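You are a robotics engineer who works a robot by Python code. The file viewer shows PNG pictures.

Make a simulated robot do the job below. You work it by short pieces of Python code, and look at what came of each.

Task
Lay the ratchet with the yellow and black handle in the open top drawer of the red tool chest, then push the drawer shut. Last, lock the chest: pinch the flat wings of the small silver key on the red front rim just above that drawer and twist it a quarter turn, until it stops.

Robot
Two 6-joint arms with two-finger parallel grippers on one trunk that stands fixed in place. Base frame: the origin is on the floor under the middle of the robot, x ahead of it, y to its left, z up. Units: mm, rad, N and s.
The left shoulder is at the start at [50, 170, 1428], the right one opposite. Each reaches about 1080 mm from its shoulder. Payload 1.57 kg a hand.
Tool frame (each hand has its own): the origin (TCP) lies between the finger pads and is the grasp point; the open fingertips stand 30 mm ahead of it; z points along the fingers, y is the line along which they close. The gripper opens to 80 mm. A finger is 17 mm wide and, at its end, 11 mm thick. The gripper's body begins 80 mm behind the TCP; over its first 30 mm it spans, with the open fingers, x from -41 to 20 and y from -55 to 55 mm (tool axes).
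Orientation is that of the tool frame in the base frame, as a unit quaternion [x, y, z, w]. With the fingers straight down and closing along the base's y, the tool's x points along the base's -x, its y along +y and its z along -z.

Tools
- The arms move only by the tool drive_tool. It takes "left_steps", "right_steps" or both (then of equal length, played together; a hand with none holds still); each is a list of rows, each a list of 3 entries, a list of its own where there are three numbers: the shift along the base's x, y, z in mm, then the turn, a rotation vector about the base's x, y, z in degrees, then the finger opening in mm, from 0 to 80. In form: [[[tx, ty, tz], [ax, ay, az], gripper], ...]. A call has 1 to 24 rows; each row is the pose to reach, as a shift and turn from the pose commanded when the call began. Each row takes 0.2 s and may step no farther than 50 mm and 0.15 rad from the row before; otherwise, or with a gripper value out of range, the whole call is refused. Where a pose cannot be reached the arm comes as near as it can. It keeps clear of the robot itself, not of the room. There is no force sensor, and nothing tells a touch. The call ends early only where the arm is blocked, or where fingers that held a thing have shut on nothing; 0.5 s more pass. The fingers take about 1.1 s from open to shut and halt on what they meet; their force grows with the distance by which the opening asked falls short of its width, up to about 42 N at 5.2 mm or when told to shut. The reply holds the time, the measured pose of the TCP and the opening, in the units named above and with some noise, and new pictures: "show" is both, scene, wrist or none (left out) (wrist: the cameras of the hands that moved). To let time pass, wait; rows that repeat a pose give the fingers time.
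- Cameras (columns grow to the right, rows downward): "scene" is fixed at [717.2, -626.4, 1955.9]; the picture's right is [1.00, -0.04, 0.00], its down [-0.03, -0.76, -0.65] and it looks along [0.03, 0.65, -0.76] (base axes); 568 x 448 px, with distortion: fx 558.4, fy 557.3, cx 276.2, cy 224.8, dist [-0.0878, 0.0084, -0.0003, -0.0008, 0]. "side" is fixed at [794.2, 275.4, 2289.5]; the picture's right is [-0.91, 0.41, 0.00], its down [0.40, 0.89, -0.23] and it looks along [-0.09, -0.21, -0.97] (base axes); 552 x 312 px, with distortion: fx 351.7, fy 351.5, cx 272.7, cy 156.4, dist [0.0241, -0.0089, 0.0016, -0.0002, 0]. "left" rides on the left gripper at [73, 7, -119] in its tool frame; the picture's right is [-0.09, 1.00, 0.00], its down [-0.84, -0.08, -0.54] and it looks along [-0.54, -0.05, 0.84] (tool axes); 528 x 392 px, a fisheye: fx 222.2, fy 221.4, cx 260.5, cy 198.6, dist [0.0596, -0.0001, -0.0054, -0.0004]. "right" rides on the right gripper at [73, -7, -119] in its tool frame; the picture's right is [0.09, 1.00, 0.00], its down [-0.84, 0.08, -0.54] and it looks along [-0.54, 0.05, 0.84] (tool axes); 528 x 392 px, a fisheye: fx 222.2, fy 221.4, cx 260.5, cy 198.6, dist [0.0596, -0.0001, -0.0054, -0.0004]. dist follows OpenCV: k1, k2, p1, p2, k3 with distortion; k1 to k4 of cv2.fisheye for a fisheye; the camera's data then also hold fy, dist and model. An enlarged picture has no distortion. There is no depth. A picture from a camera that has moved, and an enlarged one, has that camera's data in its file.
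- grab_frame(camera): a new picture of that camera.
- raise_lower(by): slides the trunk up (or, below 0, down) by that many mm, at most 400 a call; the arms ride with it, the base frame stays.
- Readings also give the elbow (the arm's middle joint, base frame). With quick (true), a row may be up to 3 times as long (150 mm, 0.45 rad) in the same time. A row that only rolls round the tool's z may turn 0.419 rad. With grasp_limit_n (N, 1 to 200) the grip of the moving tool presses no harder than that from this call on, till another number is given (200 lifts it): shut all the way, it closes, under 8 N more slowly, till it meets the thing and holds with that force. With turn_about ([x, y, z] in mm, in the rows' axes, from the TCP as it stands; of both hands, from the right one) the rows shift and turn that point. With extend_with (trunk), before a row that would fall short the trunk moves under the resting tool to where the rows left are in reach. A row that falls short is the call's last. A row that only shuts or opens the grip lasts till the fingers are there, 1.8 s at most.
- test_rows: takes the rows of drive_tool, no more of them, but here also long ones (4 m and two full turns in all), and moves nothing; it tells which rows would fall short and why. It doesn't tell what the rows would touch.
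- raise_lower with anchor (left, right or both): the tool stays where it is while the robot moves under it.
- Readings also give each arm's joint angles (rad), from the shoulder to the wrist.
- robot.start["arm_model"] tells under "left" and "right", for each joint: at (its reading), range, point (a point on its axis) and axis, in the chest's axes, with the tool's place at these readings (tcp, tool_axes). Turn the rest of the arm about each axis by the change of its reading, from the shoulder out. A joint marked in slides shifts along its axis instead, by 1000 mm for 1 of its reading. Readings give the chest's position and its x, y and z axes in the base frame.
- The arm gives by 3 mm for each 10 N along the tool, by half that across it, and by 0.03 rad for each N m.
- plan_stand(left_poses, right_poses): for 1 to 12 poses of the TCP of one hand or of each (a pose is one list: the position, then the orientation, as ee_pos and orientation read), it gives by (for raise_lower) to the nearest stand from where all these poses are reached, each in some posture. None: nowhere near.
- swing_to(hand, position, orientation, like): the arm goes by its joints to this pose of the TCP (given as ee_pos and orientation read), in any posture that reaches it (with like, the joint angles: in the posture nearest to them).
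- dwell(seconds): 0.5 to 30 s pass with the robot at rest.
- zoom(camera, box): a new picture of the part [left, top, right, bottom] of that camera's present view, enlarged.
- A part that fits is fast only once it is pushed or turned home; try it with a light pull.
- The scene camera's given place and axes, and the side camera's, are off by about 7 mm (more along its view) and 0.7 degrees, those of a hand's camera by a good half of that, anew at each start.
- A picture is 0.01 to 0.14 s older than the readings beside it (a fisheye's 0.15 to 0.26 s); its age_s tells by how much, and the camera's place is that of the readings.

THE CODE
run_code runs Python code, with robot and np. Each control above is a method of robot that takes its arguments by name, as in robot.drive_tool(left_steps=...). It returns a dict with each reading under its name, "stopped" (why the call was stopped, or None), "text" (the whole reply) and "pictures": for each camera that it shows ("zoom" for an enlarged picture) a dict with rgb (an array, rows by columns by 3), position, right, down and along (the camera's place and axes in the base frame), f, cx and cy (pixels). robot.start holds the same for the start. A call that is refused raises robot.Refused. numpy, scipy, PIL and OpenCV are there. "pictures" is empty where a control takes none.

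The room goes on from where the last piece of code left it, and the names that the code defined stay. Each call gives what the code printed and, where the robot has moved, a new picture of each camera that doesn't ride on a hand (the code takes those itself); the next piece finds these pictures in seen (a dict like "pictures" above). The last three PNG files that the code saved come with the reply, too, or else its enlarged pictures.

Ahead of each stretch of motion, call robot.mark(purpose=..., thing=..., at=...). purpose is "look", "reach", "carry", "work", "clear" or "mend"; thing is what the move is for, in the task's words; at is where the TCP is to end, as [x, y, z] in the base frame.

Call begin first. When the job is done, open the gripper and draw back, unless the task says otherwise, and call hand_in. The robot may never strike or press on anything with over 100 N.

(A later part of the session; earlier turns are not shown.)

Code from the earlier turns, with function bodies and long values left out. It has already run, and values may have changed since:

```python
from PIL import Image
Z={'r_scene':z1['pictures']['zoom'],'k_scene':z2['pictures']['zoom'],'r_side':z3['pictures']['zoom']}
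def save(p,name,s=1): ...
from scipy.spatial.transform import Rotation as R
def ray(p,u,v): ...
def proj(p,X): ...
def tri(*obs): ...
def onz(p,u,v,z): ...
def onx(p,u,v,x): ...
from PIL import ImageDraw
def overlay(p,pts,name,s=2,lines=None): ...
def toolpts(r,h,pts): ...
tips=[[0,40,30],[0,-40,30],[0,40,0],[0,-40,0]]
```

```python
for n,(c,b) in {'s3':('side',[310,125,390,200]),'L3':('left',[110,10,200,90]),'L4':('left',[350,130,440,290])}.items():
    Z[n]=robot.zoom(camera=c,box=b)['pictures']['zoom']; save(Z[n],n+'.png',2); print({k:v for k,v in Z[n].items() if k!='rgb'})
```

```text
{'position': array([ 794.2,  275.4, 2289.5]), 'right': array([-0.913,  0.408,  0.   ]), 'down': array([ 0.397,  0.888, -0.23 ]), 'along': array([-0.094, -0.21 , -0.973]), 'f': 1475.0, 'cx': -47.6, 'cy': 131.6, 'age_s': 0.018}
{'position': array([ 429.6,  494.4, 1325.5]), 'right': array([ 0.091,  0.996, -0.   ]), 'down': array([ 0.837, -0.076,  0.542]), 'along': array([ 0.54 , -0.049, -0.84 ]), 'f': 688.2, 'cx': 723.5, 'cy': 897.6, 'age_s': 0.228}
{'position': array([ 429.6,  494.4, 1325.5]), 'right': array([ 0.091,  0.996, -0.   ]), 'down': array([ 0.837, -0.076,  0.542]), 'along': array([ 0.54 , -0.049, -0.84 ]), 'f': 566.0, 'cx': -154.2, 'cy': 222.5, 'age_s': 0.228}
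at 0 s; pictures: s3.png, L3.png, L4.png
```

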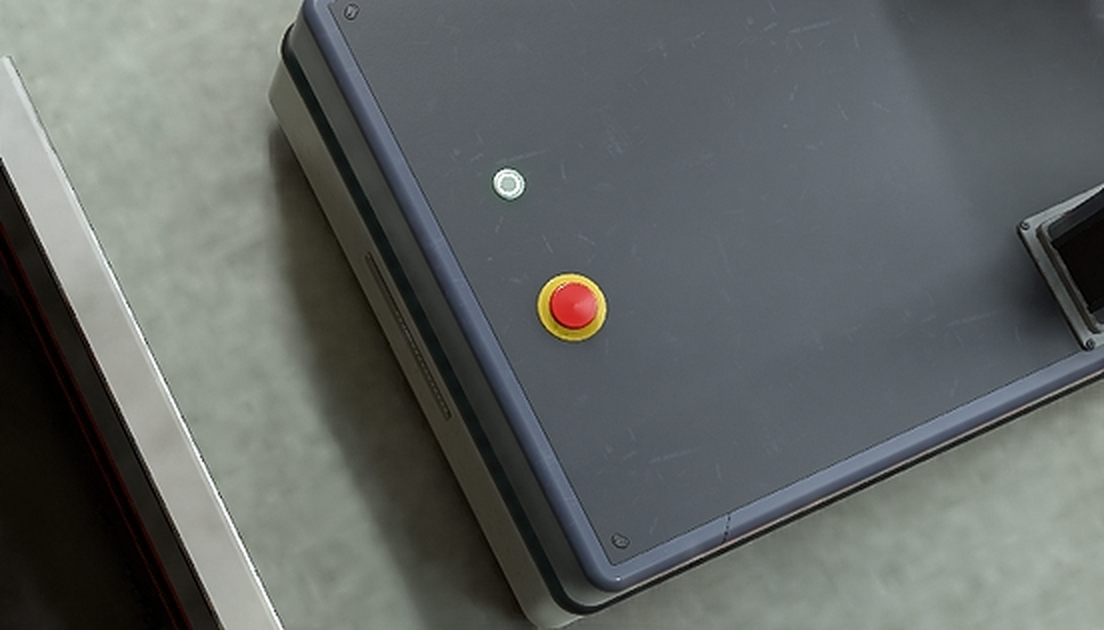

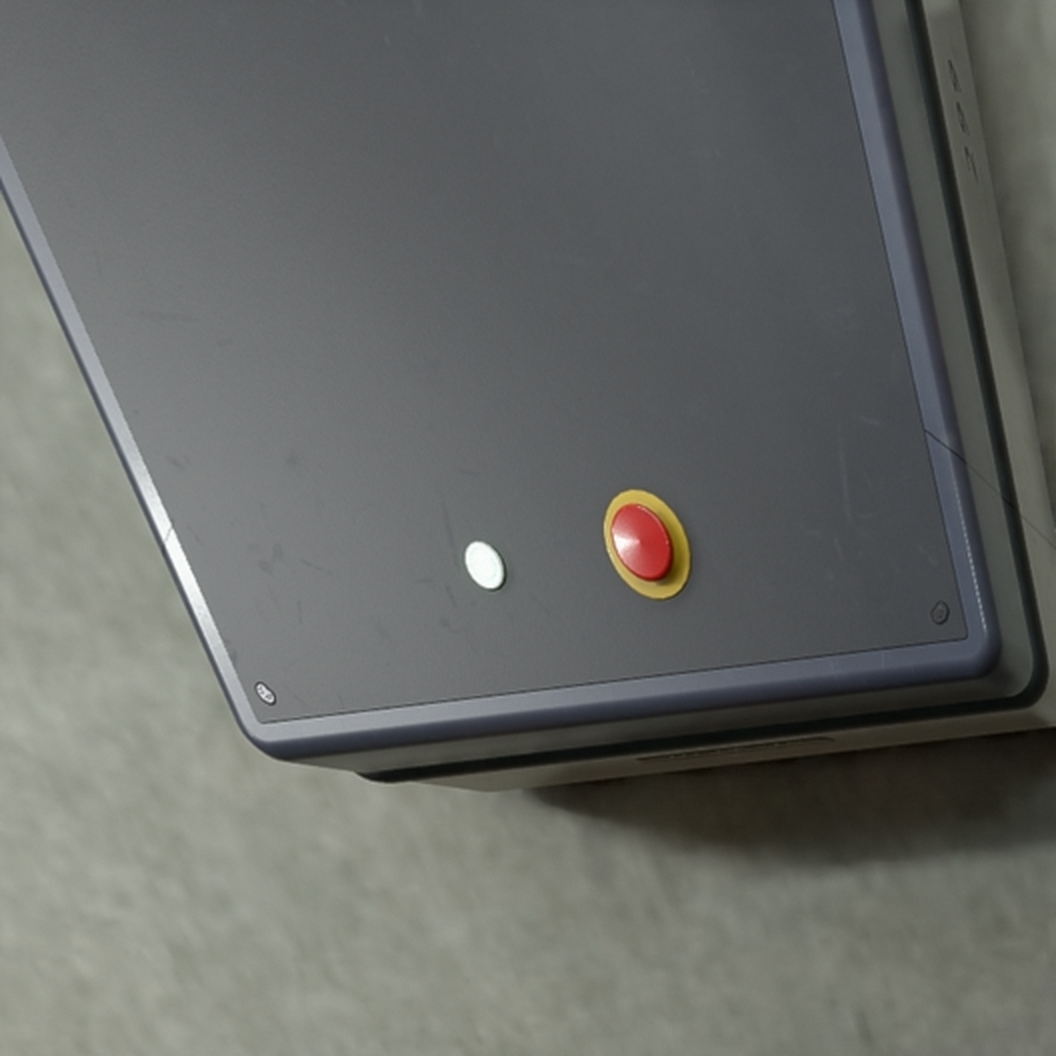

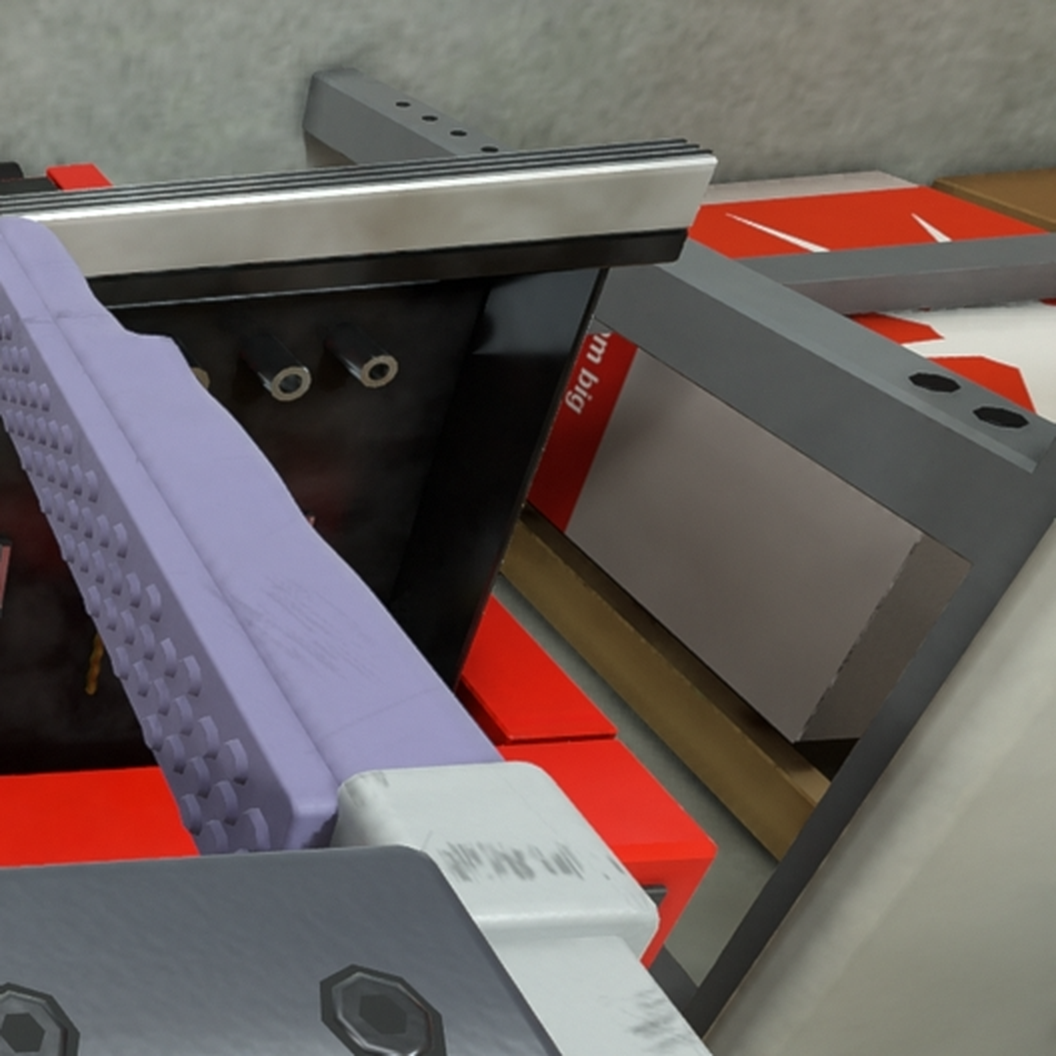

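```python
for n,(c,b) in {'s4':('scene',[75,390,145,445]),'R3':('right',[320,0,400,60])}.items():
    Z[n]=robot.zoom(camera=c,box=b)['pictures']['zoom']; save(Z[n],n+'.png',2)
Z['R4']=robot.zoom(camera='right',box=[170,120,350,260])['pictures']['zoom']
tp=[[8.5,40,30],[-8.5,40,30],[8.5,-40,30],[-8.5,-40,30]]
overlay(Z['R4'],toolpts(robot.start,'right',tp),'R4.png')
print(proj(Z['L1'],toolpts(robot.start,'left',tp))*2)
```

```text
[[981.375 -41.67 ]
 [974.202 118.301]
 [145.158  26.599]
 [182.979 179.163]]
at 0 s; pictures: s4.png, R3.png, R4.png
```

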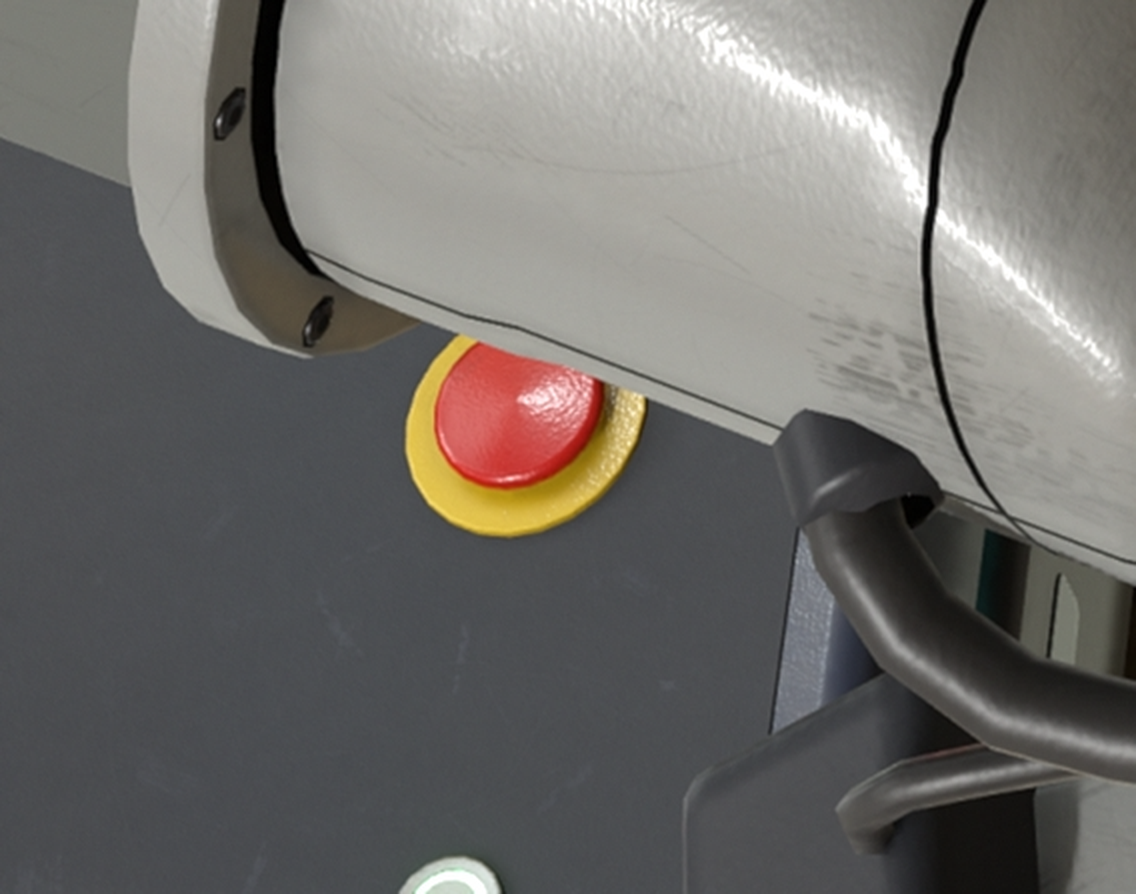

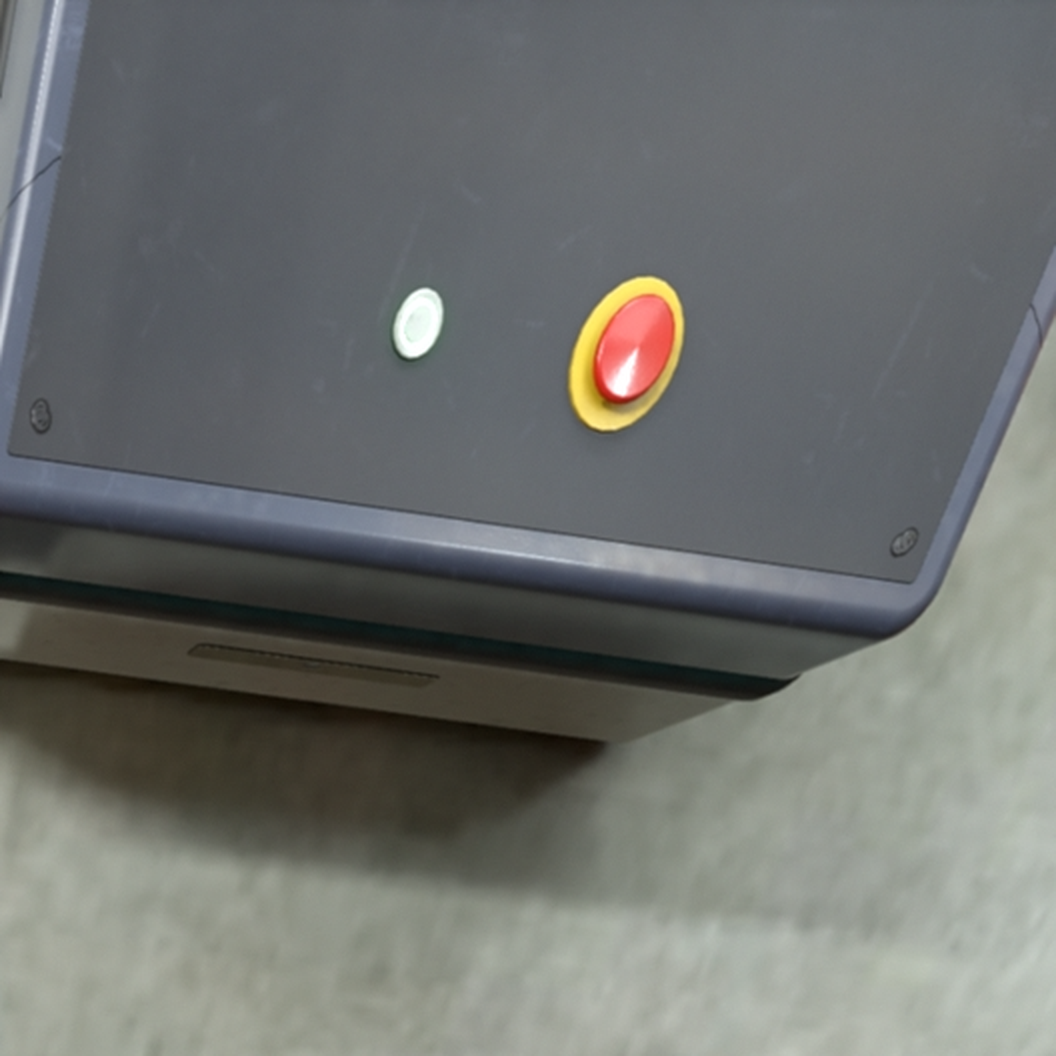

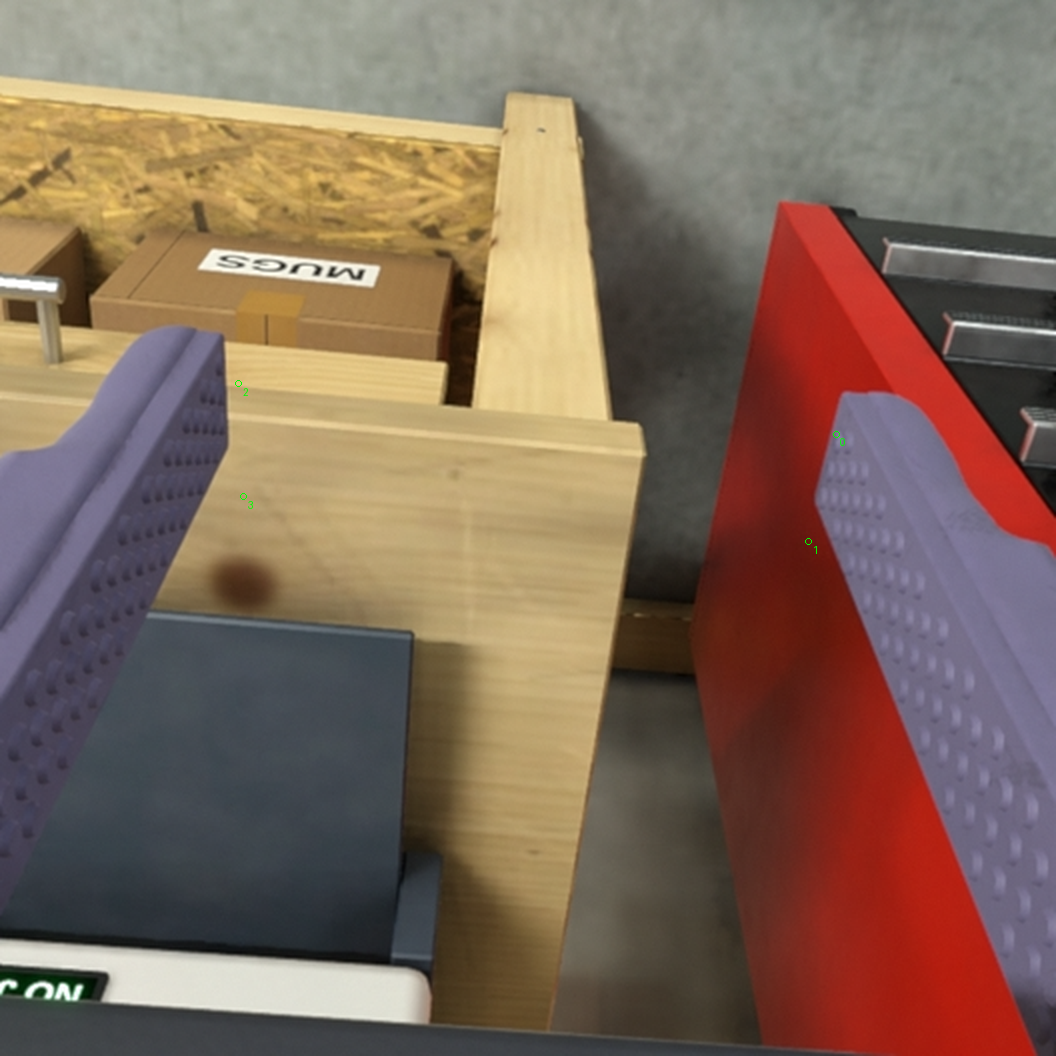

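```python
from scipy.optimize import least_squares
CAM={'r_scene':'scene','k_scene':'scene','d1':'scene','d3':'scene','f1':'scene','s1':'scene','s4':'scene',
     'r_side':'side','k_side':'side','d2':'side','f2':'side','f3':'side','s2':'side','s3':'side',
     'L1':'left','L2':'left','L3':'left','L4':'left','R1':'right','R2':'right','R3':'right','R4':'right'}
# all in 2x px
OBS={
 'estop':[('s3',574,304),('L3',641,541),('R3',635,347),('s4',518,408)],
 'led':[('s3',508.5,183.5),('L3',484,565),('R3',418,323)],
 'scrA':[('s3',351,12),('L3',265,692),('R3',40,415)],
 'scrB':[('s3',620,541),('L3',939,613),('R3',904,542)],
 'sk1':[('s1',319,759),('s2',509.5,173.5)],
 'sk2':[('s1',335,633),('s2',530.5,238.5)],
 'sk3':[('s1',329,525),('s2',558,294.5),('L1',198,264)],
 'sk4':[('s1',315,417),('s2',590,352.5),('L1',344,243)],
 'sk5':[('s1',340,291),('s2',612.5,430),('L1',524.5,254)],
 'sk6':[('s1',341,193),('s2',638.5,491),('L1',670.5,245)],
 'sk7':[('s1',317,100),('s2',675.5,547.5),('L1',815,214.5)],
 'sk8':[('s1',305.5,17),('s2',705.5,602),('L1',952,194)],
 'skL':[('d3',374.5,635),('L4',379,370)],
 'skL2':[('d3',383,694),('L4',290,383)],
 'matc':[('r_scene',156.5,586.5),('r_side',760.5,146.5),('L2',613,703),('d1',1097,468),('d2',58,261)],
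 'hole':[('r_scene',186.5,322.5),('r_side',772.5,286.5),('L2',684,761),('R2',347,936)],
 'sq':[('r_scene',918.5,446.5),('r_side',275.5,352.5)],
 'hR':[('d1',82,521),('d2',732,104),('L2',392,146),('R2',537,141)],
 'hL':[('d3',110,441),('L4',717,158)],
 'keyL':[('k_scene',478,413),('k_side',509,373),('L1',416,806)],
 'keyR':[('k_scene',484,503),('k_side',475,293),('L1',347,809)],
 'bit1':[('s1',822,420),('L1',462,574)],
 'bit2':[('s1',824,301),('L1',612,573),('k_side',572,560)],
 'bit3':[('s1',806,194),('L1',753,558),('s2',455,609)],
}
KNOWN=[] # (pic,u2,v2,X,sigma_mm)
for (u,v),t in zip([(843,394),(816,498),(223,336),(228,446)],tp): KNOWN.append(('R4',u,v,toolpts(robot.start,'right',[np.array(t)*[1,1.015,1]])[0],1.0))
for (u,v),t in zip([None,(977,102),(116,14),(152,163)],tp) if False else zip([(977,102),(116,14),(152,163)],tp[1:]): KNOWN.append(('L1',u,v,toolpts(robot.start,'left',[np.array(t)*[1,1.015,1]])[0],1.0))
KNOWN.append(('f1',668,489,toolpts(robot.start,'left',[[-8.5,40.5,30]])[0],1.5))
KNOWN.append(('f1',587,777,toolpts(robot.start,'left',[[0,-49.5,29.5]])[0],2))
KNOWN.append(('f2',529,533,toolpts(robot.start,'right',[[0,49.5,29.5]])[0],2))
COR={c:np.zeros(6) for c in ('scene','side','left','right')}
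def corr(p,c,x=None):
    x=COR[c] if x is None else x
    A=np.stack([p['right'],p['down'],p['along']],1)
    U,_,Vt=np.linalg.svd(A);A=U@Vt
    B=A@R.from_rotvec(x[3:]).as_matrix()
    q=dict(p);q['position']=np.array(p['position'])+A@x[:3];q['right'],q['down'],q['along']=B.T
    return q
def C(n): return corr(Z[n],CAM[n])
h2=lambda u:(u+.5)/2-.5
def T(*obs): return tri(*[(C(n),h2(u),h2(v)) for n,u,v in obs])
def ba(extra=None,verbose=True):
    names=list(OBS);cams=list(COR)
    x0=np.concatenate([COR[c] for c in cams]+[T(*OBS[n])[0] for n in names])
    def res(x,show=False):
        cs={c:x[6*i:6*i+6] for i,c in enumerate(cams)}
        P={n:corr(Z[n],CAM[n],cs[CAM[n]]) for n in CAM}
        X={n:x[24+3*i:27+3*i] for i,n in enumerate(names)}
        r=[]
        for c in cams:
            s=np.array([4,4,7,.007,.007,.007]) if c in('scene','side') else np.array([2.5,2.5,3.5,.0045,.0045,.0045])
            r+=list(cs[c]/s)
        def e(n,u,v,Xp):
            p=P[n];d=Xp-p['position'];z=d@p['along']
            o,dd=ray(p,h2(u),h2(v)); w=np.cross(d,dd)
            return w,np.linalg.norm(d)
        for k in names:
            for n,u,v in OBS[k]:
                w,L=e(n,u,v,X[k]); s=(0.7 if CAM[n] in('scene','side') else np.hypot(0.6,L*0.002)); r+=list(w/s)
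                if show and np.linalg.norm(w)>1.5*s: print('  res',k,n,np.round(w,1))
        for n,u,v,Xp,s in KNOWN:
            w,L=e(n,u,v,Xp); r+=list(w/s)
            if show: print('  known',n,np.round(w,1))
        if extra: r+=extra(X)
        return np.array(r)
    sol=least_squares(res,x0,loss='soft_l1',x_scale='jac')
    for i,c in enumerate(cams): COR[c]=sol.x[6*i:6*i+6]
    cov=np.linalg.inv(sol.jac.T@sol.jac); sd=np.sqrt(np.diag(cov))
    X={n:sol.x[24+3*i:27+3*i] for i,n in enumerate(names)}
    if verbose:
        res(sol.x,True)
        for c in cams: print(c,COR[c][:3],np.degrees(COR[c][3:]))
        for i,n in enumerate(names): print(n,np.round(X[n],1),np.round(sd[24+3*i:27+3*i],1))
    return X
def extra(X): return [(X['scrA'][0]-X['scrB'][0])/.7,(X['scrA'][1]+X['scrB'][1])/1,(X['scrA'][2]-X['scrB'][2])/.7,(X['hR'][2]-X['hL'][2])/1]
X=ba(extra)
```

```text
known R4 [ 0.1 -0.3 -0. ]
  known R4 [0.1 0.8 0.3]
  known R4 [-0.3 -0.4 -0. ]
  known R4 [-0.2  0.6 -0.3]
  known L1 [0.5 0.1 0.3]
  known L1 [-0.2 -0.3  0. ]
  known L1 [-0.3  0.4 -0.3]
  known f1 [ 0.4  0.  -0. ]
  known f1 [-0.6 -0.4 -0.4]
  known f2 [ 1.6 -0.7  0.2]
scene [-8.463  1.393 -3.862] [-0.394 -0.036  0.086]
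side [ 0.471 -3.684  1.487] [-0.059 -0.604  0.181]
left [1.493 2.998 2.445] [ 0.609  0.017 -0.063]
right [0.905 5.816 2.964] [ 0.048 -0.06  -0.517]
estop [203.8  48.4 268.4] [2.8 1.  4.5]
led [204.8 -48.9 264.2] [3.3 1.2 6.7]
scrA [ 249.4 -209.7  262.2] [3. 1. 6.]
scrB [249.4 209.6 262.2] [3.  0.9 6. ]
sk1 [684.2 270.  903.5] [1.3 1.2 2.1]
sk2 [689.7 316.9 903.5] [1.3 1.2 2.1]
sk3 [688.4 359.5 902.9] [1.3 1.1 1.8]
sk4 [685.  404.  902.6] [1.3 1.1 1.8]
sk5 [693.2 456.7 902.9] [1.3 1.2 1.8]
sk6 [694.3 500.  902.8] [1.3 1.3 1.8]
sk7 [687.4 542.9 902.8] [1.3 1.4 1.9]
sk8 [684.2 582.5 902.7] [1.4 1.5 1.9]
skL [687.5 764.6 902.5] [1.6 3.  2.6]
skL2 [690.2 728.  903. ] [1.6 2.7 2.5]
matc [ 884.8 -129.  1017.2] [1.4 1.3 2.1]
hole [ 897.2  -72.8 1043.4] [1.4 1.3 1.9]
sq [1061.  -118.9 1051.9] [1.7 1.5 2.4]
hR [590.  -95.1 943.9] [1.2 1.1 1.9]
hL [588.4 834.6 943.9] [1.5 3.2 2. ]
keyL [834.8 410.7 984.7] [1.3 1.2 1.8]
keyR [834.3 390.  984.8] [1.3 1.2 1.8]
bit1 [837.8 418.3 880.1] [1.6 1.6 2.1]
bit2 [842.5 471.7 878.3] [1.5 1.4 2.1]
bit3 [841.7 521.8 876.5] [1.6 1.5 2.1]
at 0 s; pictures: none, as the robot has not moved
```

```python
def OZ(n,u,v,z): return np.round(onz(C(n),h2(u),h2(v),z),1)
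print('handle (side view, z=1030.5)')
for u,v in [(409,145),(378,127),(382,170),(335,133),(338,175),(293,145),(296,177),(258,166),(146,181),(121,183)]:
    print((u,v),np.round(onz(C('r_side'),u,v,1030.5),1))
print('scene')
for u,v in [(64,172),(170,160),(160,220),(281,210)]:
    print((u,v),np.round(onz(C('r_scene'),u,v,1030.5),1))
print('side wall top front',T(('d1',219,497),('d2',662,174),('R2',478,254)))
print('panel top back corner',T(('d1',207,518),('d2',655,139)))
print('panel bottom front',T(('d1',188,639),('R2',366,179)))
print('rim top corner',T(('d1',1050,527),('d2',76,212)))
print('rim bottom corner',T(('d1',1016,630),('L2',668,577)))
print('ext bar end',T(('s2',322,66),('R2',672,561)))
print('bench corner',T(('R4',644,455),('L2',371,411)))
print('box corner', T(('R2',817,936),('s2',160,166)))
def rows_lin(d,rot,g,n): return [[list(np.array(d)*(i+1)/n),list(np.array(rot)*(i+1)/n),g] for i in range(n)]
print(robot.test_rows(right_steps=rows_lin([320,320,-80],[0,0,-16],60,12))['text'])
print(robot.test_rows(right_steps=rows_lin([320,320,0],[0,0,-16],60,12))['text'])
print(robot.test_rows(right_steps=rows_lin([320,320,-160],[0,0,-16],60,12),left_steps=rows_lin([0,0,-160],[0,0,0],80,12))['text'])
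```

```text
handle (side view, z=1030.5)
(409, 145) [ 884.3  -68.2 1030.5]
(378, 127) [ 899.3  -89.1 1030.5]
(382, 170) [ 908.2  -59.4 1030.5]
(335, 133) [ 928.4  -97.5 1030.5]
(338, 175) [ 937.5  -68.7 1030.5]
(293, 145) [ 958.4 -101.6 1030.5]
(296, 177) [ 964.8  -79.4 1030.5]
(258, 166) [ 986.2  -97.7 1030.5]
(146, 181) [1061.4 -119.9 1030.5]
(121, 183) [1077.8 -125.7 1030.5]
scene
(64, 172) [ 884.6  -70.8 1030.5]
(170, 160) [ 937.2  -66.3 1030.5]
(160, 220) [ 926.9  -99.2 1030.5]
(281, 210) [ 985.8  -96.2 1030.5]
side wall top front (array([630.554, -82.276, 930.54 ]), [0.8, 0.8, 1.2])
panel top back corner (array([627.662, -94.97 , 943.182]), [0.2, 0.2])
panel bottom front (array([616.355, -97.188, 868.105]), [0.3, 0.3])
rim top corner (array([ 869.846, -145.938, 1015.657]), [0.4, 0.4])
rim bottom corner (array([ 865.605, -146.064,  951.986]), [0.5, 0.5])
ext bar end (array([776.057, 143.48 , 884.74 ]), [1.2, 1.2])
bench corner (array([ 785.843, -350.39 ,  879.489]), [0.0, 0.0])
box corner (array([ 899.114,  172.652, 1022.684]), [0.5, 0.5])
right hand would fall short: row 1, 2, 3, 4, 5, 6, 7, 8, 9, 10, 11, 12 (row 1: the arm can't take that pose from this posture; short by 29.0 mm and 0.017 rad; no clear posture reaches the last pose from here; with extend_with the robot looks for a place from which the rows are in reach)
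right hand would fall short: row 11, 12 (row 11: joint 2, 3 at its end (1 is at the shoulder); short by 9.0 mm and 0.0 rad; no clear posture reaches the last pose from here; with extend_with the robot looks for a place from which the rows are in reach)
left hand would fall short: row 1, 2, 3, 4, 5, 6, 7, 8, 9, 10, 11, 12 (row 1: the arm can't take that pose from this posture; short by 13.0 mm and 0.0 rad; no clear posture reaches the last pose from here; with extend_with the robot looks for a place from which the rows are in reach)
right hand would fall short: row 1, 2, 3, 4, 5, 6, 7, 8, 9, 10, 11, 12 (row 1: the arm can't take that pose from this posture; short by 37.0 mm and 0.017 rad; no clear posture reaches the last pose from here; with extend_with the robot looks for a place from which the rows are in reach)
at 0 s; pictures: scene, side
```

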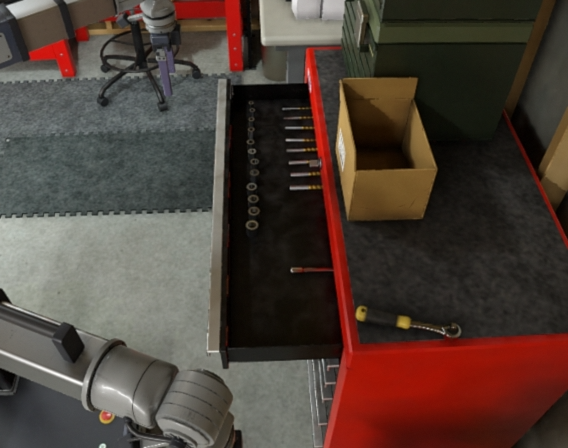

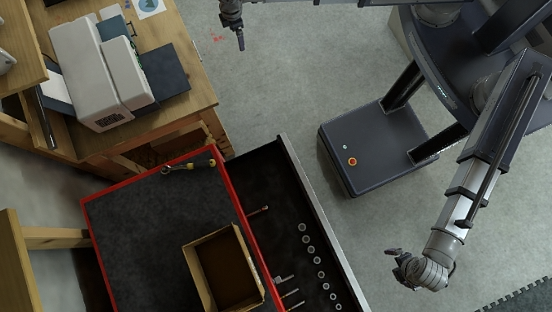

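```python
AM=robot.start['arm_model']
def fk(h,q):
    m=AM[h];P=np.array(m['tcp'],float);Rm=np.array(m['tool_axes'],float).T
    for i in range(6,-1,-1):
        a=np.array(m['axis'][i],float)
        if not a.any(): continue
        a/=np.linalg.norm(a);d=q[i]-m['at'][i];pt=np.array(m['point'][i],float)
        if m['slides'][i]: P=P+a*d*1000
        else:
            r=R.from_rotvec(a*d);P=pt+r.apply(P-pt);Rm=r.as_matrix()@Rm
    return P,R.from_matrix(Rm)
R0=R.from_quat([0,1,0,0])
LW=220.0
# commanded state: wrist centre xy, orientation, opening ; trunk (wrist) height
ST={'left':dict(w=np.array([502.9,486.9]),R=R0,g=80),'right':dict(w=np.array([635.5,-411.6]),R=R0,g=80)}
ZW=[1428.0]
def tcp(w,Rr): return np.array([w[0],w[1],ZW[0]])+Rr.apply([0,0,LW])
def mkrows(h,path):
    p0=tcp(ST[h]['w'],ST[h]['R']);rows=[]
    for w,Rr,g in path:
        rows.append([[round(float(x),2) for x in tcp(w,Rr)-p0],[round(float(x),3) for x in np.degrees((Rr*ST[h]['R'].inv()).as_rotvec())],float(g)])
    return rows
def ease(n,a=0.25):
    t=np.linspace(0,1,n+1)[1:];v=1/(1-a)
    return np.where(t<a,v*t*t/(2*a),np.where(t>1-a,1-v*(1-t)**2/(2*a),v*(t-a/2)))
def seg(s0,w,Rr,g,n,a=0.25):
    rv=(Rr*s0['R'].inv()).as_rotvec()
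    return [(s0['w']+(np.array(w)-s0['w'])*s,R.from_rotvec(rv*s)*s0['R'],s0['g']+(g-s0['g'])*s) for s in ease(n,a)]
def steps(rows):
    p=np.array([[0,0,0]]+[r[0] for r in rows]);r=R.from_rotvec(np.radians([[0,0,0]]+[r[1] for r in rows]))
    return round(np.linalg.norm(np.diff(p,axis=0),axis=1).max(),1),round((r[1:]*r[:-1].inv()).magnitude().max(),3)
def test(**paths):
    kw={h+'_steps':mkrows(h,p) for h,p in paths.items()}
    print({k:steps(v) for k,v in kw.items()}); print(robot.test_rows(**kw)['text'])
def go(left=None,right=None,**kw):
    paths={h:p for h,p in (('left',left),('right',right)) if p is not None}
    r=robot.drive_tool(**{h+'_steps':mkrows(h,p) for h,p in paths.items()},**kw)
    for h,p in paths.items():
        ST[h]=dict(w=np.array(p[-1][0]),R=p[-1][1],g=p[-1][2])
    rep(r);return r
def rep(r):
    print(r['text']); print('stopped:',r['stopped'])
    for h in ST:
        if h+'_ee_pos' in r: print(h,'cmd',np.round(tcp(ST[h]['w'],ST[h]['R']),1),'err',np.round(r[h+'_ee_pos']-tcp(ST[h]['w'],ST[h]['R']),1),np.round(np.degrees((R.from_quat(r[h+'_orientation'])*ST[h]['R'].inv()).as_rotvec()),2))
def lift(by):
    r=robot.raise_lower(by=float(by));ZW[0]+=by;rep(r);return r
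def Rdown(yaw,tilt): return R.from_euler('z',yaw,degrees=True)*R.from_euler('y',-tilt,degrees=True)*R0
def wfor(tip,Rr,ahead=30): return (np.array(tip,float)-Rr.apply([0,0,LW+ahead]))
yaw=np.degrees(np.arctan2(-119.9+72.8,1061.4-897.2));print(yaw)
Rg=Rdown(yaw,12)
G=np.array([970,-93.2,1030.5])
wg=wfor(G,Rg,21.5);print(wg,np.hypot(wg[0]-50,wg[1]+170),Rg.apply([0,0,1]))
pA=seg(ST['right'],wg[:2],Rg,50,13)
test(right=pA)
r=robot.grab_frame(camera='right');print(r.keys(),r['text'])
# drawer floor from the socket's foot
print(X['sk1'], OZ('s1',319,801,903.5), onx(C('s1'),h2(321),h2(873),684.2))
o,d=ray(C('s1'),h2(321),h2(873)); yy=OZ('s1',319,801,903.5)[1]; print('floor',o+d*(yy-o[1])/d[1])
o,d=ray(C('d1'),h2(600),h2(583)); print('wall bottom',o+d*(-84-o[1])/d[1])
```

```text
-16.005290148458847
[ 921.736  -79.356 1266.723] 876.4356814413604 [ 0.2   -0.057 -0.978]
{'right_steps': (np.float64(47.4), np.float64(0.036))}
right hand would fall short: row 13 (row 13: joint 2, 3 at its end (1 is at the shoulder); short by 7.0 mm and 0.0 rad; no clear posture reaches the last pose from here; with extend_with the robot looks for a place from which the rows are in reach)
dict_keys(['stopped', 'text', 'taken', 'pictures']) taken
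[684.215 270.003 903.472] [684.2 254.7 903.5] [684.2   234.929 896.177]
floor [683.642 254.7   871.898]
wall bottom [748.056 -84.    868.712]
at 0 s; pictures: scene, side
```

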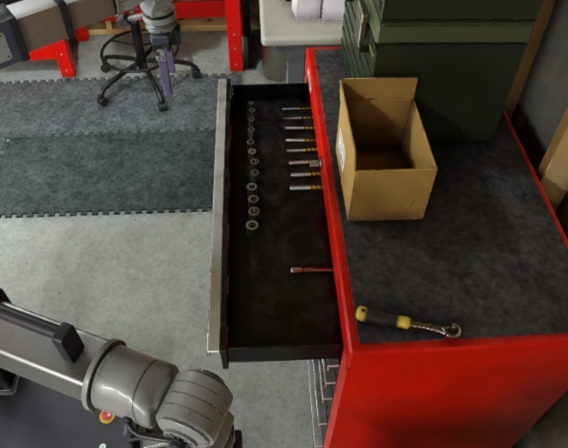

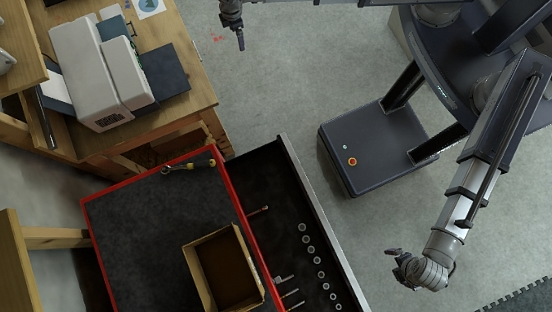

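```python
for t in (14,15,16,17,18):
    Rg=Rdown(yaw,t); wg=wfor(G,Rg,21.5);print(t,wg,np.hypot(wg[0]-50,wg[1]+170))
    pA=seg(ST['right'],wg[:2],Rg,50,13); test(right=pA)
```

```text
14 [ 913.841  -77.091 1264.826] 868.8225814228955
{'right_steps': (np.float64(47.4), np.float64(0.038))}
every row is in reach
15 [ 909.918  -75.966 1263.771] 865.0442806261464
{'right_steps': (np.float64(47.4), np.float64(0.039))}
every row is in reach
16 [ 906.014  -74.846 1262.645] 861.2863483114974
{'right_steps': (np.float64(47.4), np.float64(0.04))}
every row is in reach
17 [ 902.129  -73.732 1261.448] 857.5499251594476
{'right_steps': (np.float64(47.4), np.float64(0.042))}
every row is in reach
18 [ 898.265  -72.623 1260.18 ] 853.8361425074313
{'right_steps': (np.float64(47.4), np.float64(0.043))}
every row is in reach
at 0 s; pictures: scene, side
```

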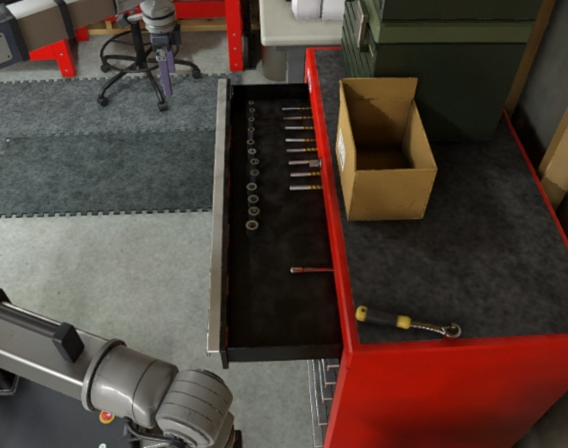

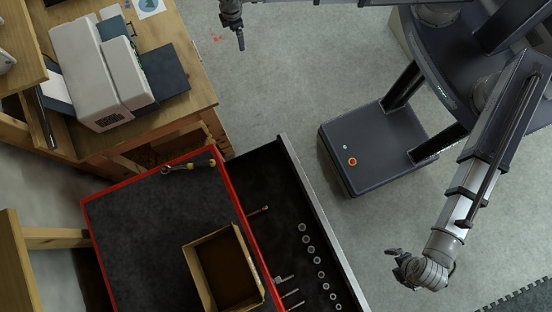

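```python
Rg=Rdown(yaw,16); wg=wfor(G,Rg,21.5)
pA=seg(ST['right'],wg[:2],Rg,50,13)
robot.mark(purpose='reach',thing='ratchet with the yellow and black handle',at=[round(float(x),1) for x in wg+Rg.apply([0,0,LW])])
r=go(right=pA,show='wrist')
rA=r
def zoom(n,c,b):
    Z[n]=robot.zoom(camera=c,box=[int(x) for x in b])['pictures']['zoom'];CAM[n]=c;return Z[n]
save(r['pictures']['right'],'a.png',2)
print(proj(corr(r['pictures']['right'],'right'),[G,X['hole'],X['sq']]))
```

```text
time: 1.8
left_ee_pos: [504.1, 487.7, 1207.5]
left_orientation: [0.0, 1.0, 0.001, 0.001]
left_opening: 80.3
left_joint angles: [0.611, 0.0, 0.077, 0.077, 0.0, -1.571, -0.611]
left_elbow: [419.5, 428.6, 1428.3]
right_ee_pos: [706.6, -338.7, 1207.2]
right_orientation: [0.031, 0.999, -0.003, 0.029]
right_opening: 73.0
right_joint angles: [0.255, 0.0, 0.126, 0.141, 0.007, -1.511, -0.194]
right_elbow: [597.5, -313.0, 1429.6]
right hand out of reach, approached as far as the arm can: row 4 (row 4: the arm can't take that pose from this posture; short by 12.0 mm and 0.017 rad)
right joints allow a turn about the tool's z of: [3.142, -2.793]
trunk travel left (down, up): [-933.0, 37.0]
chest position: [1.6, -0.9, 1427.2]
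chest axes: [[1.0, 0.0001, -0.0005], [-0.0001, 1.0, -0.0002], [0.0005, 0.0002, 1.0]]
stopped: None
left cmd [ 502.9  486.9 1208. ] err [ 1.2  0.8 -0.5] [ 0.11 -0.11  0.  ]
right cmd [ 964.3  -91.6 1216.5] err [-257.7 -247.1   -9.3] [ 1.92 12.55 12.37]
[[370.654 249.492]
 [394.505 229.099]
 [349.453 281.978]]
at 2 s; pictures: scene, side, a.png
```

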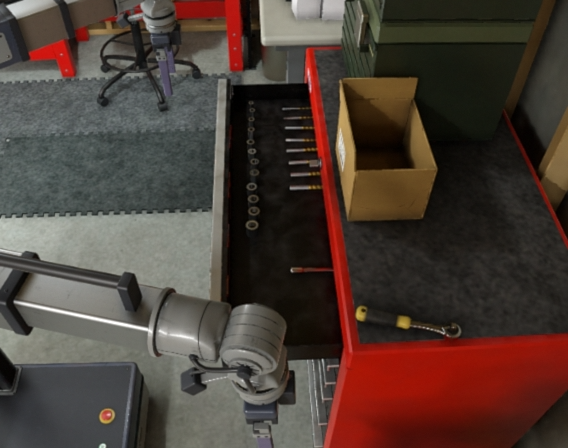

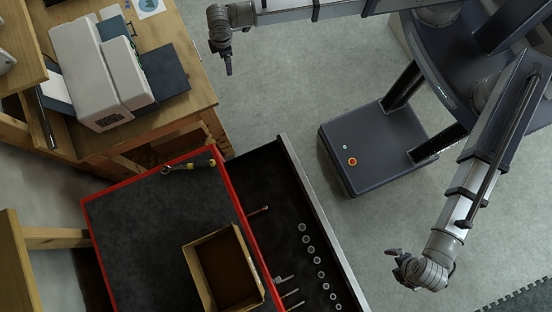

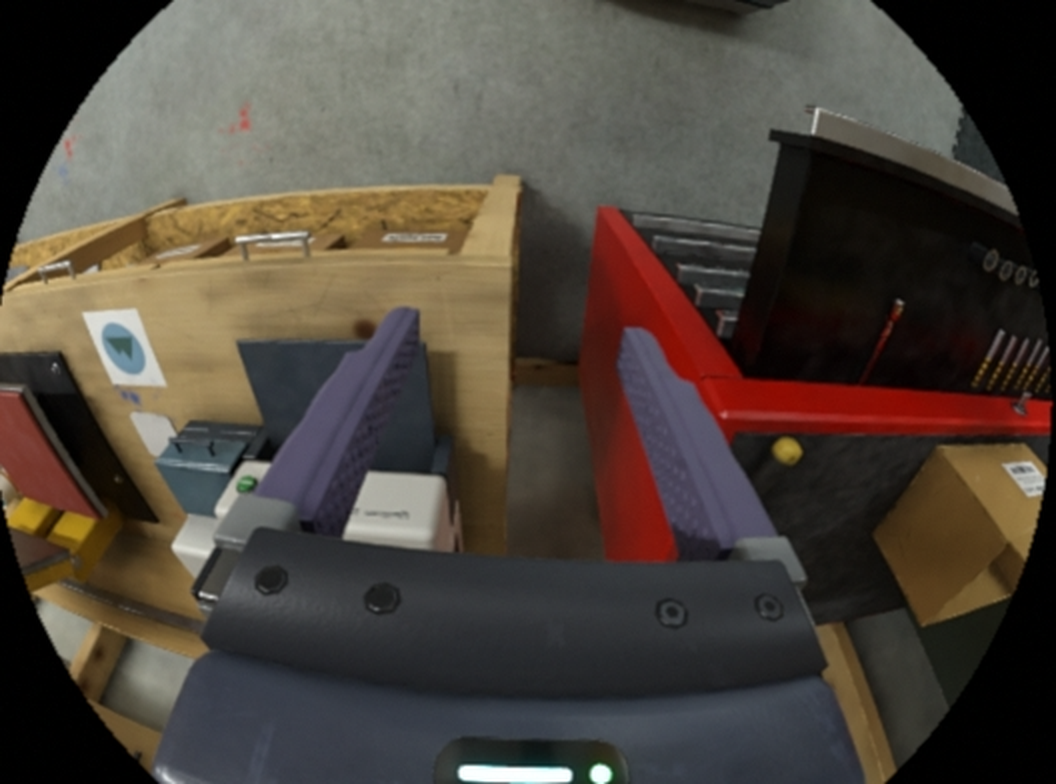

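```python
P,Rr=fk('right',r['right_joint angles']);print(P,Rr.as_quat())
ST0=dict(w=np.array([635.5,-411.6]),R=R0,g=80)
for i in range(2,5): print(i+1,tcp(*pA[i][:2]),pA[i][1].as_quat())
for dz in (-6,-4,-3,-2.5,-2,-1.5,-1,-.5,0,.5,1,1.5,2,2.5,3,4,6):
    print(dz,robot.test_rows(right_steps=[[[0,0,dz],[0,0,0],73]])['text'][:130],'|',robot.test_rows(left_steps=[[[0,0,dz],[0,0,0],73]])['text'][:30])
```

```text
[ 708.115 -340.202 -218.666] [ 0.031  0.999 -0.003  0.03 ]
3 [ 682.555 -365.166 1208.174] [ 0.02   1.    -0.003  0.02 ]
4 [ 716.168 -332.159 1208.512] [ 0.034  0.999 -0.005  0.034]
5 [ 750.059 -299.006 1209.033] [ 0.048  0.998 -0.007  0.048]
-6 right hand would fall short: row 1 (row 1: the arm can't take that pose from this posture; short by 6.0 mm and 0.0 rad; no clear p | left hand would fall short: ro
-4 right hand would fall short: row 1 (row 1: the arm can't take that pose from this posture; short by 4.0 mm and 0.0 rad; no clear p | left hand would fall short: ro
-3 every row is in reach | every row is in reach
-2.5 every row is in reach | every row is in reach
-2 every row is in reach | every row is in reach
-1.5 every row is in reach | every row is in reach
-1 every row is in reach | every row is in reach
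-0.5 every row is in reach | every row is in reach
0 every row is in reach | every row is in reach
0.5 every row is in reach | every row is in reach
1 every row is in reach | every row is in reach
1.5 every row is in reach | every row is in reach
2 every row is in reach | every row is in reach
2.5 every row is in reach | every row is in reach
3 right hand would fall short: row 1 (row 1: the arm can't take that pose from this posture; short by 3.0 mm and 0.0 rad; another po | left hand would fall short: ro
4 right hand would fall short: row 1 (row 1: the arm can't take that pose from this posture; short by 4.0 mm and 0.0 rad; no clear p | left hand would fall short: ro
6 right hand would fall short: row 1 (row 1: the arm can't take that pose from this posture; short by 6.0 mm and 0.0 rad; no clear p | left hand would fall short: ro
at 2 s; pictures: scene, side
```

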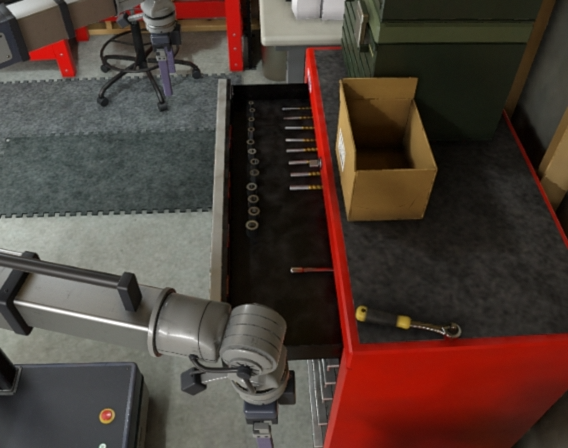

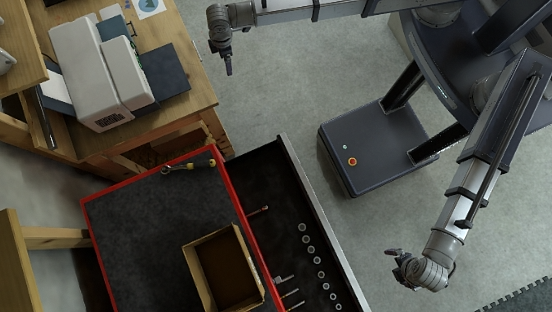

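```python
ST['right']=dict(w=pA[2][0]*.25+pA[3][0]*.75,R=R.from_rotvec(.75*(pA[3][1]*pA[2][1].inv()).as_rotvec())*pA[2][1],g=73)
def resync(h,r):
    P,Rr=fk(h,r[h+'_joint angles']);ST[h]=dict(w=(P-Rr.apply([0,0,LW]))[:2],R=Rr,g=ST[h]['g'])
def go(left=None,right=None,**kw):
    paths={h:p for h,p in (('left',left),('right',right)) if p is not None}
    r=robot.drive_tool(**{h+'_steps':mkrows(h,p) for h,p in paths.items()},**kw)
    r['ok']=not(r['stopped'] or 'out of reach' in r['text'] or 'blocked' in r['text'])
    for h,p in paths.items():
        ST[h]=dict(w=np.array(p[-1][0]),R=p[-1][1],g=p[-1][2])
        if not r['ok']: resync(h,r)
    rep(r);return r
pA2=seg(ST['right'],wg[:2],Rg,50,16,0.3)
test(right=pA2)
r=go(right=pA2,show='wrist');rA=r
save(r['pictures']['right'],'a.png',2)
print(proj(corr(r['pictures']['right'],'right'),[G,X['hole'],X['sq']]))
```

```text
{'right_steps': (np.float64(32.1), np.float64(0.028))}
every row is in reach
time: 4.5
left_ee_pos: [504.2, 488.0, 1206.9]
left_orientation: [0.001, 1.0, 0.001, 0.0]
left_opening: 80.3
left_joint angles: [0.611, 0.0, 0.077, 0.077, 0.0, -1.571, -0.609]
left_elbow: [419.5, 428.6, 1428.3]
right_ee_pos: [920.2, -134.4, 1212.8]
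right_orientation: [0.12, 0.986, -0.017, 0.117]
right_opening: 53.2
right_joint angles: [-0.059, 0.0, 0.202, 0.218, -0.077, -1.347, 0.309]
right_elbow: [768.6, -127.1, 1430.0]
right hand out of reach, approached as far as the arm can: row 12 (row 12: the arm can't take that pose from this posture; short by 10.0 mm and 0.017 rad)
right joints allow a turn about the tool's z of: [2.618, -3.316]
trunk travel left (down, up): [-933.0, 37.0]
chest position: [0.4, 0.2, 1426.5]
chest axes: [[1.0, -0.0002, -0.0009], [0.0002, 1.0, -0.0007], [0.0009, 0.0007, 1.0]]
stopped: None
left cmd [ 502.9  486.9 1208. ] err [ 1.3  1.1 -1.1] [ 0.11  0.   -0.11]
right cmd [ 917.9 -135.3 1214.1] err [ 2.3  0.9 -1.3] [ 0.03 -0.01 -0.05]
[[300.227 122.191]
 [315.299  71.696]
 [287.24  182.238]]
at 4 s; pictures: scene, side, a.png
```

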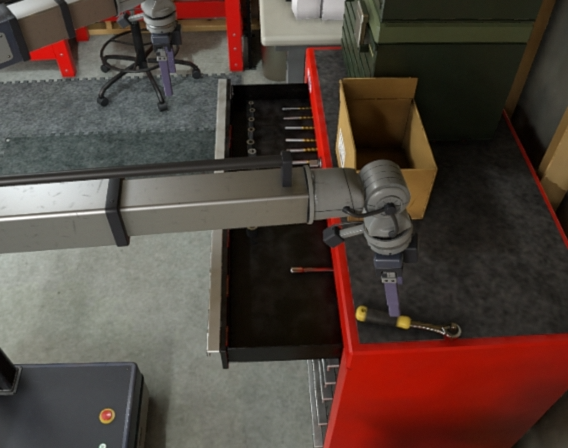

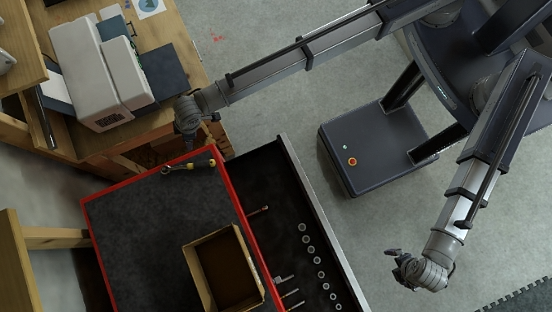

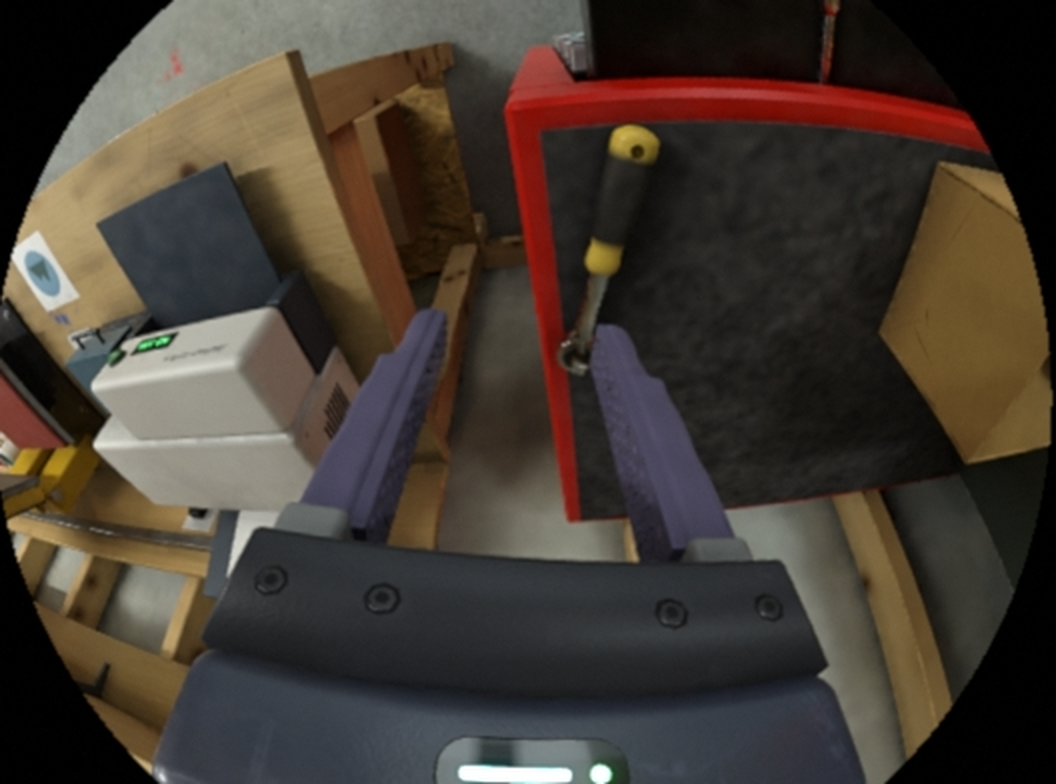

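```python
import re
def probe(h,dirv,zs=(-6,6)):
    out=[]
    for dz in zs:
        rows=[[[float(dirv[0]*(i+1)),float(dirv[1]*(i+1)),dz*(i+1)/24],[0,0,0],float(ST[h]['g'])] for i in range(24)]
        t=robot.test_rows(**{h+'_steps':rows})['text'];m=re.search(r'\(row (\d+):(.*?)rad',t)
        out.append((dz,int(m.group(1))*dz/24,m.group(2)) if m else (dz,t))
    return out
print(probe('right',(-12,0)));print(probe('right',(0,-12)));print(probe('left',(12,0)))
print(probe('right',(-12,0),(-2.4,2.4)));print(probe('left',(12,0),(-2.4,2.4)))
for i in (10,11): print(i+1,tcp(*pA2[i][:2]),pA2[i][1].as_quat())
zoom('R5','right',[235,40,375,200]);overlay(C('R5'),[G,X['hole'],X['sq'],X['matc']],'a.png')
zoom('f4','scene',[350,240,470,345]);overlay(C('f4'),toolpts(r,'right',[[8.5,27,30],[-8.5,27,30],[0,-36,29.5]]),'b.png')
zoom('f5','side',[160,90,240,180]);overlay(C('f5'),toolpts(r,'right',[[8.5,27,30],[-8.5,27,30],[0,36,29.5]]),'c.png')
```

```text
[(-6, -4.5, " the arm can't take that pose from this posture; short by 13.0 mm and 0.0 "), (6, 2.0, " the arm can't take that pose from this posture; short by 12.0 mm and 0.0 ")]
[(-6, -4.5, ' the arm is stretched; short by 13.0 mm and 0.0 '), (6, 2.0, " the arm can't take that pose from this posture; short by 13.0 mm and 0.0 ")]
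[(-6, -2.25, " the arm can't take that pose from this posture; short by 13.0 mm and 0.0 "), (6, 2.75, " the arm can't take that pose from this posture; short by 12.0 mm and 0.0 ")]
[(-2.4, 'every row is in reach'), (2.4, 1.4000000000000001, " the arm can't take that pose from this posture; short by 12.0 mm and 0.0 ")]
[(-2.4, 'every row is in reach'), (2.4, 1.5999999999999999, " the arm can't take that pose from this posture; short by 12.0 mm and 0.0 ")]
11 [ 905.222 -148.491 1213.734] [ 0.113  0.987 -0.016  0.113]
12 [ 926.471 -128.    1214.674] [ 0.122  0.985 -0.017  0.122]
at 4 s; pictures: scene, side, a.png, b.png, c.png
```

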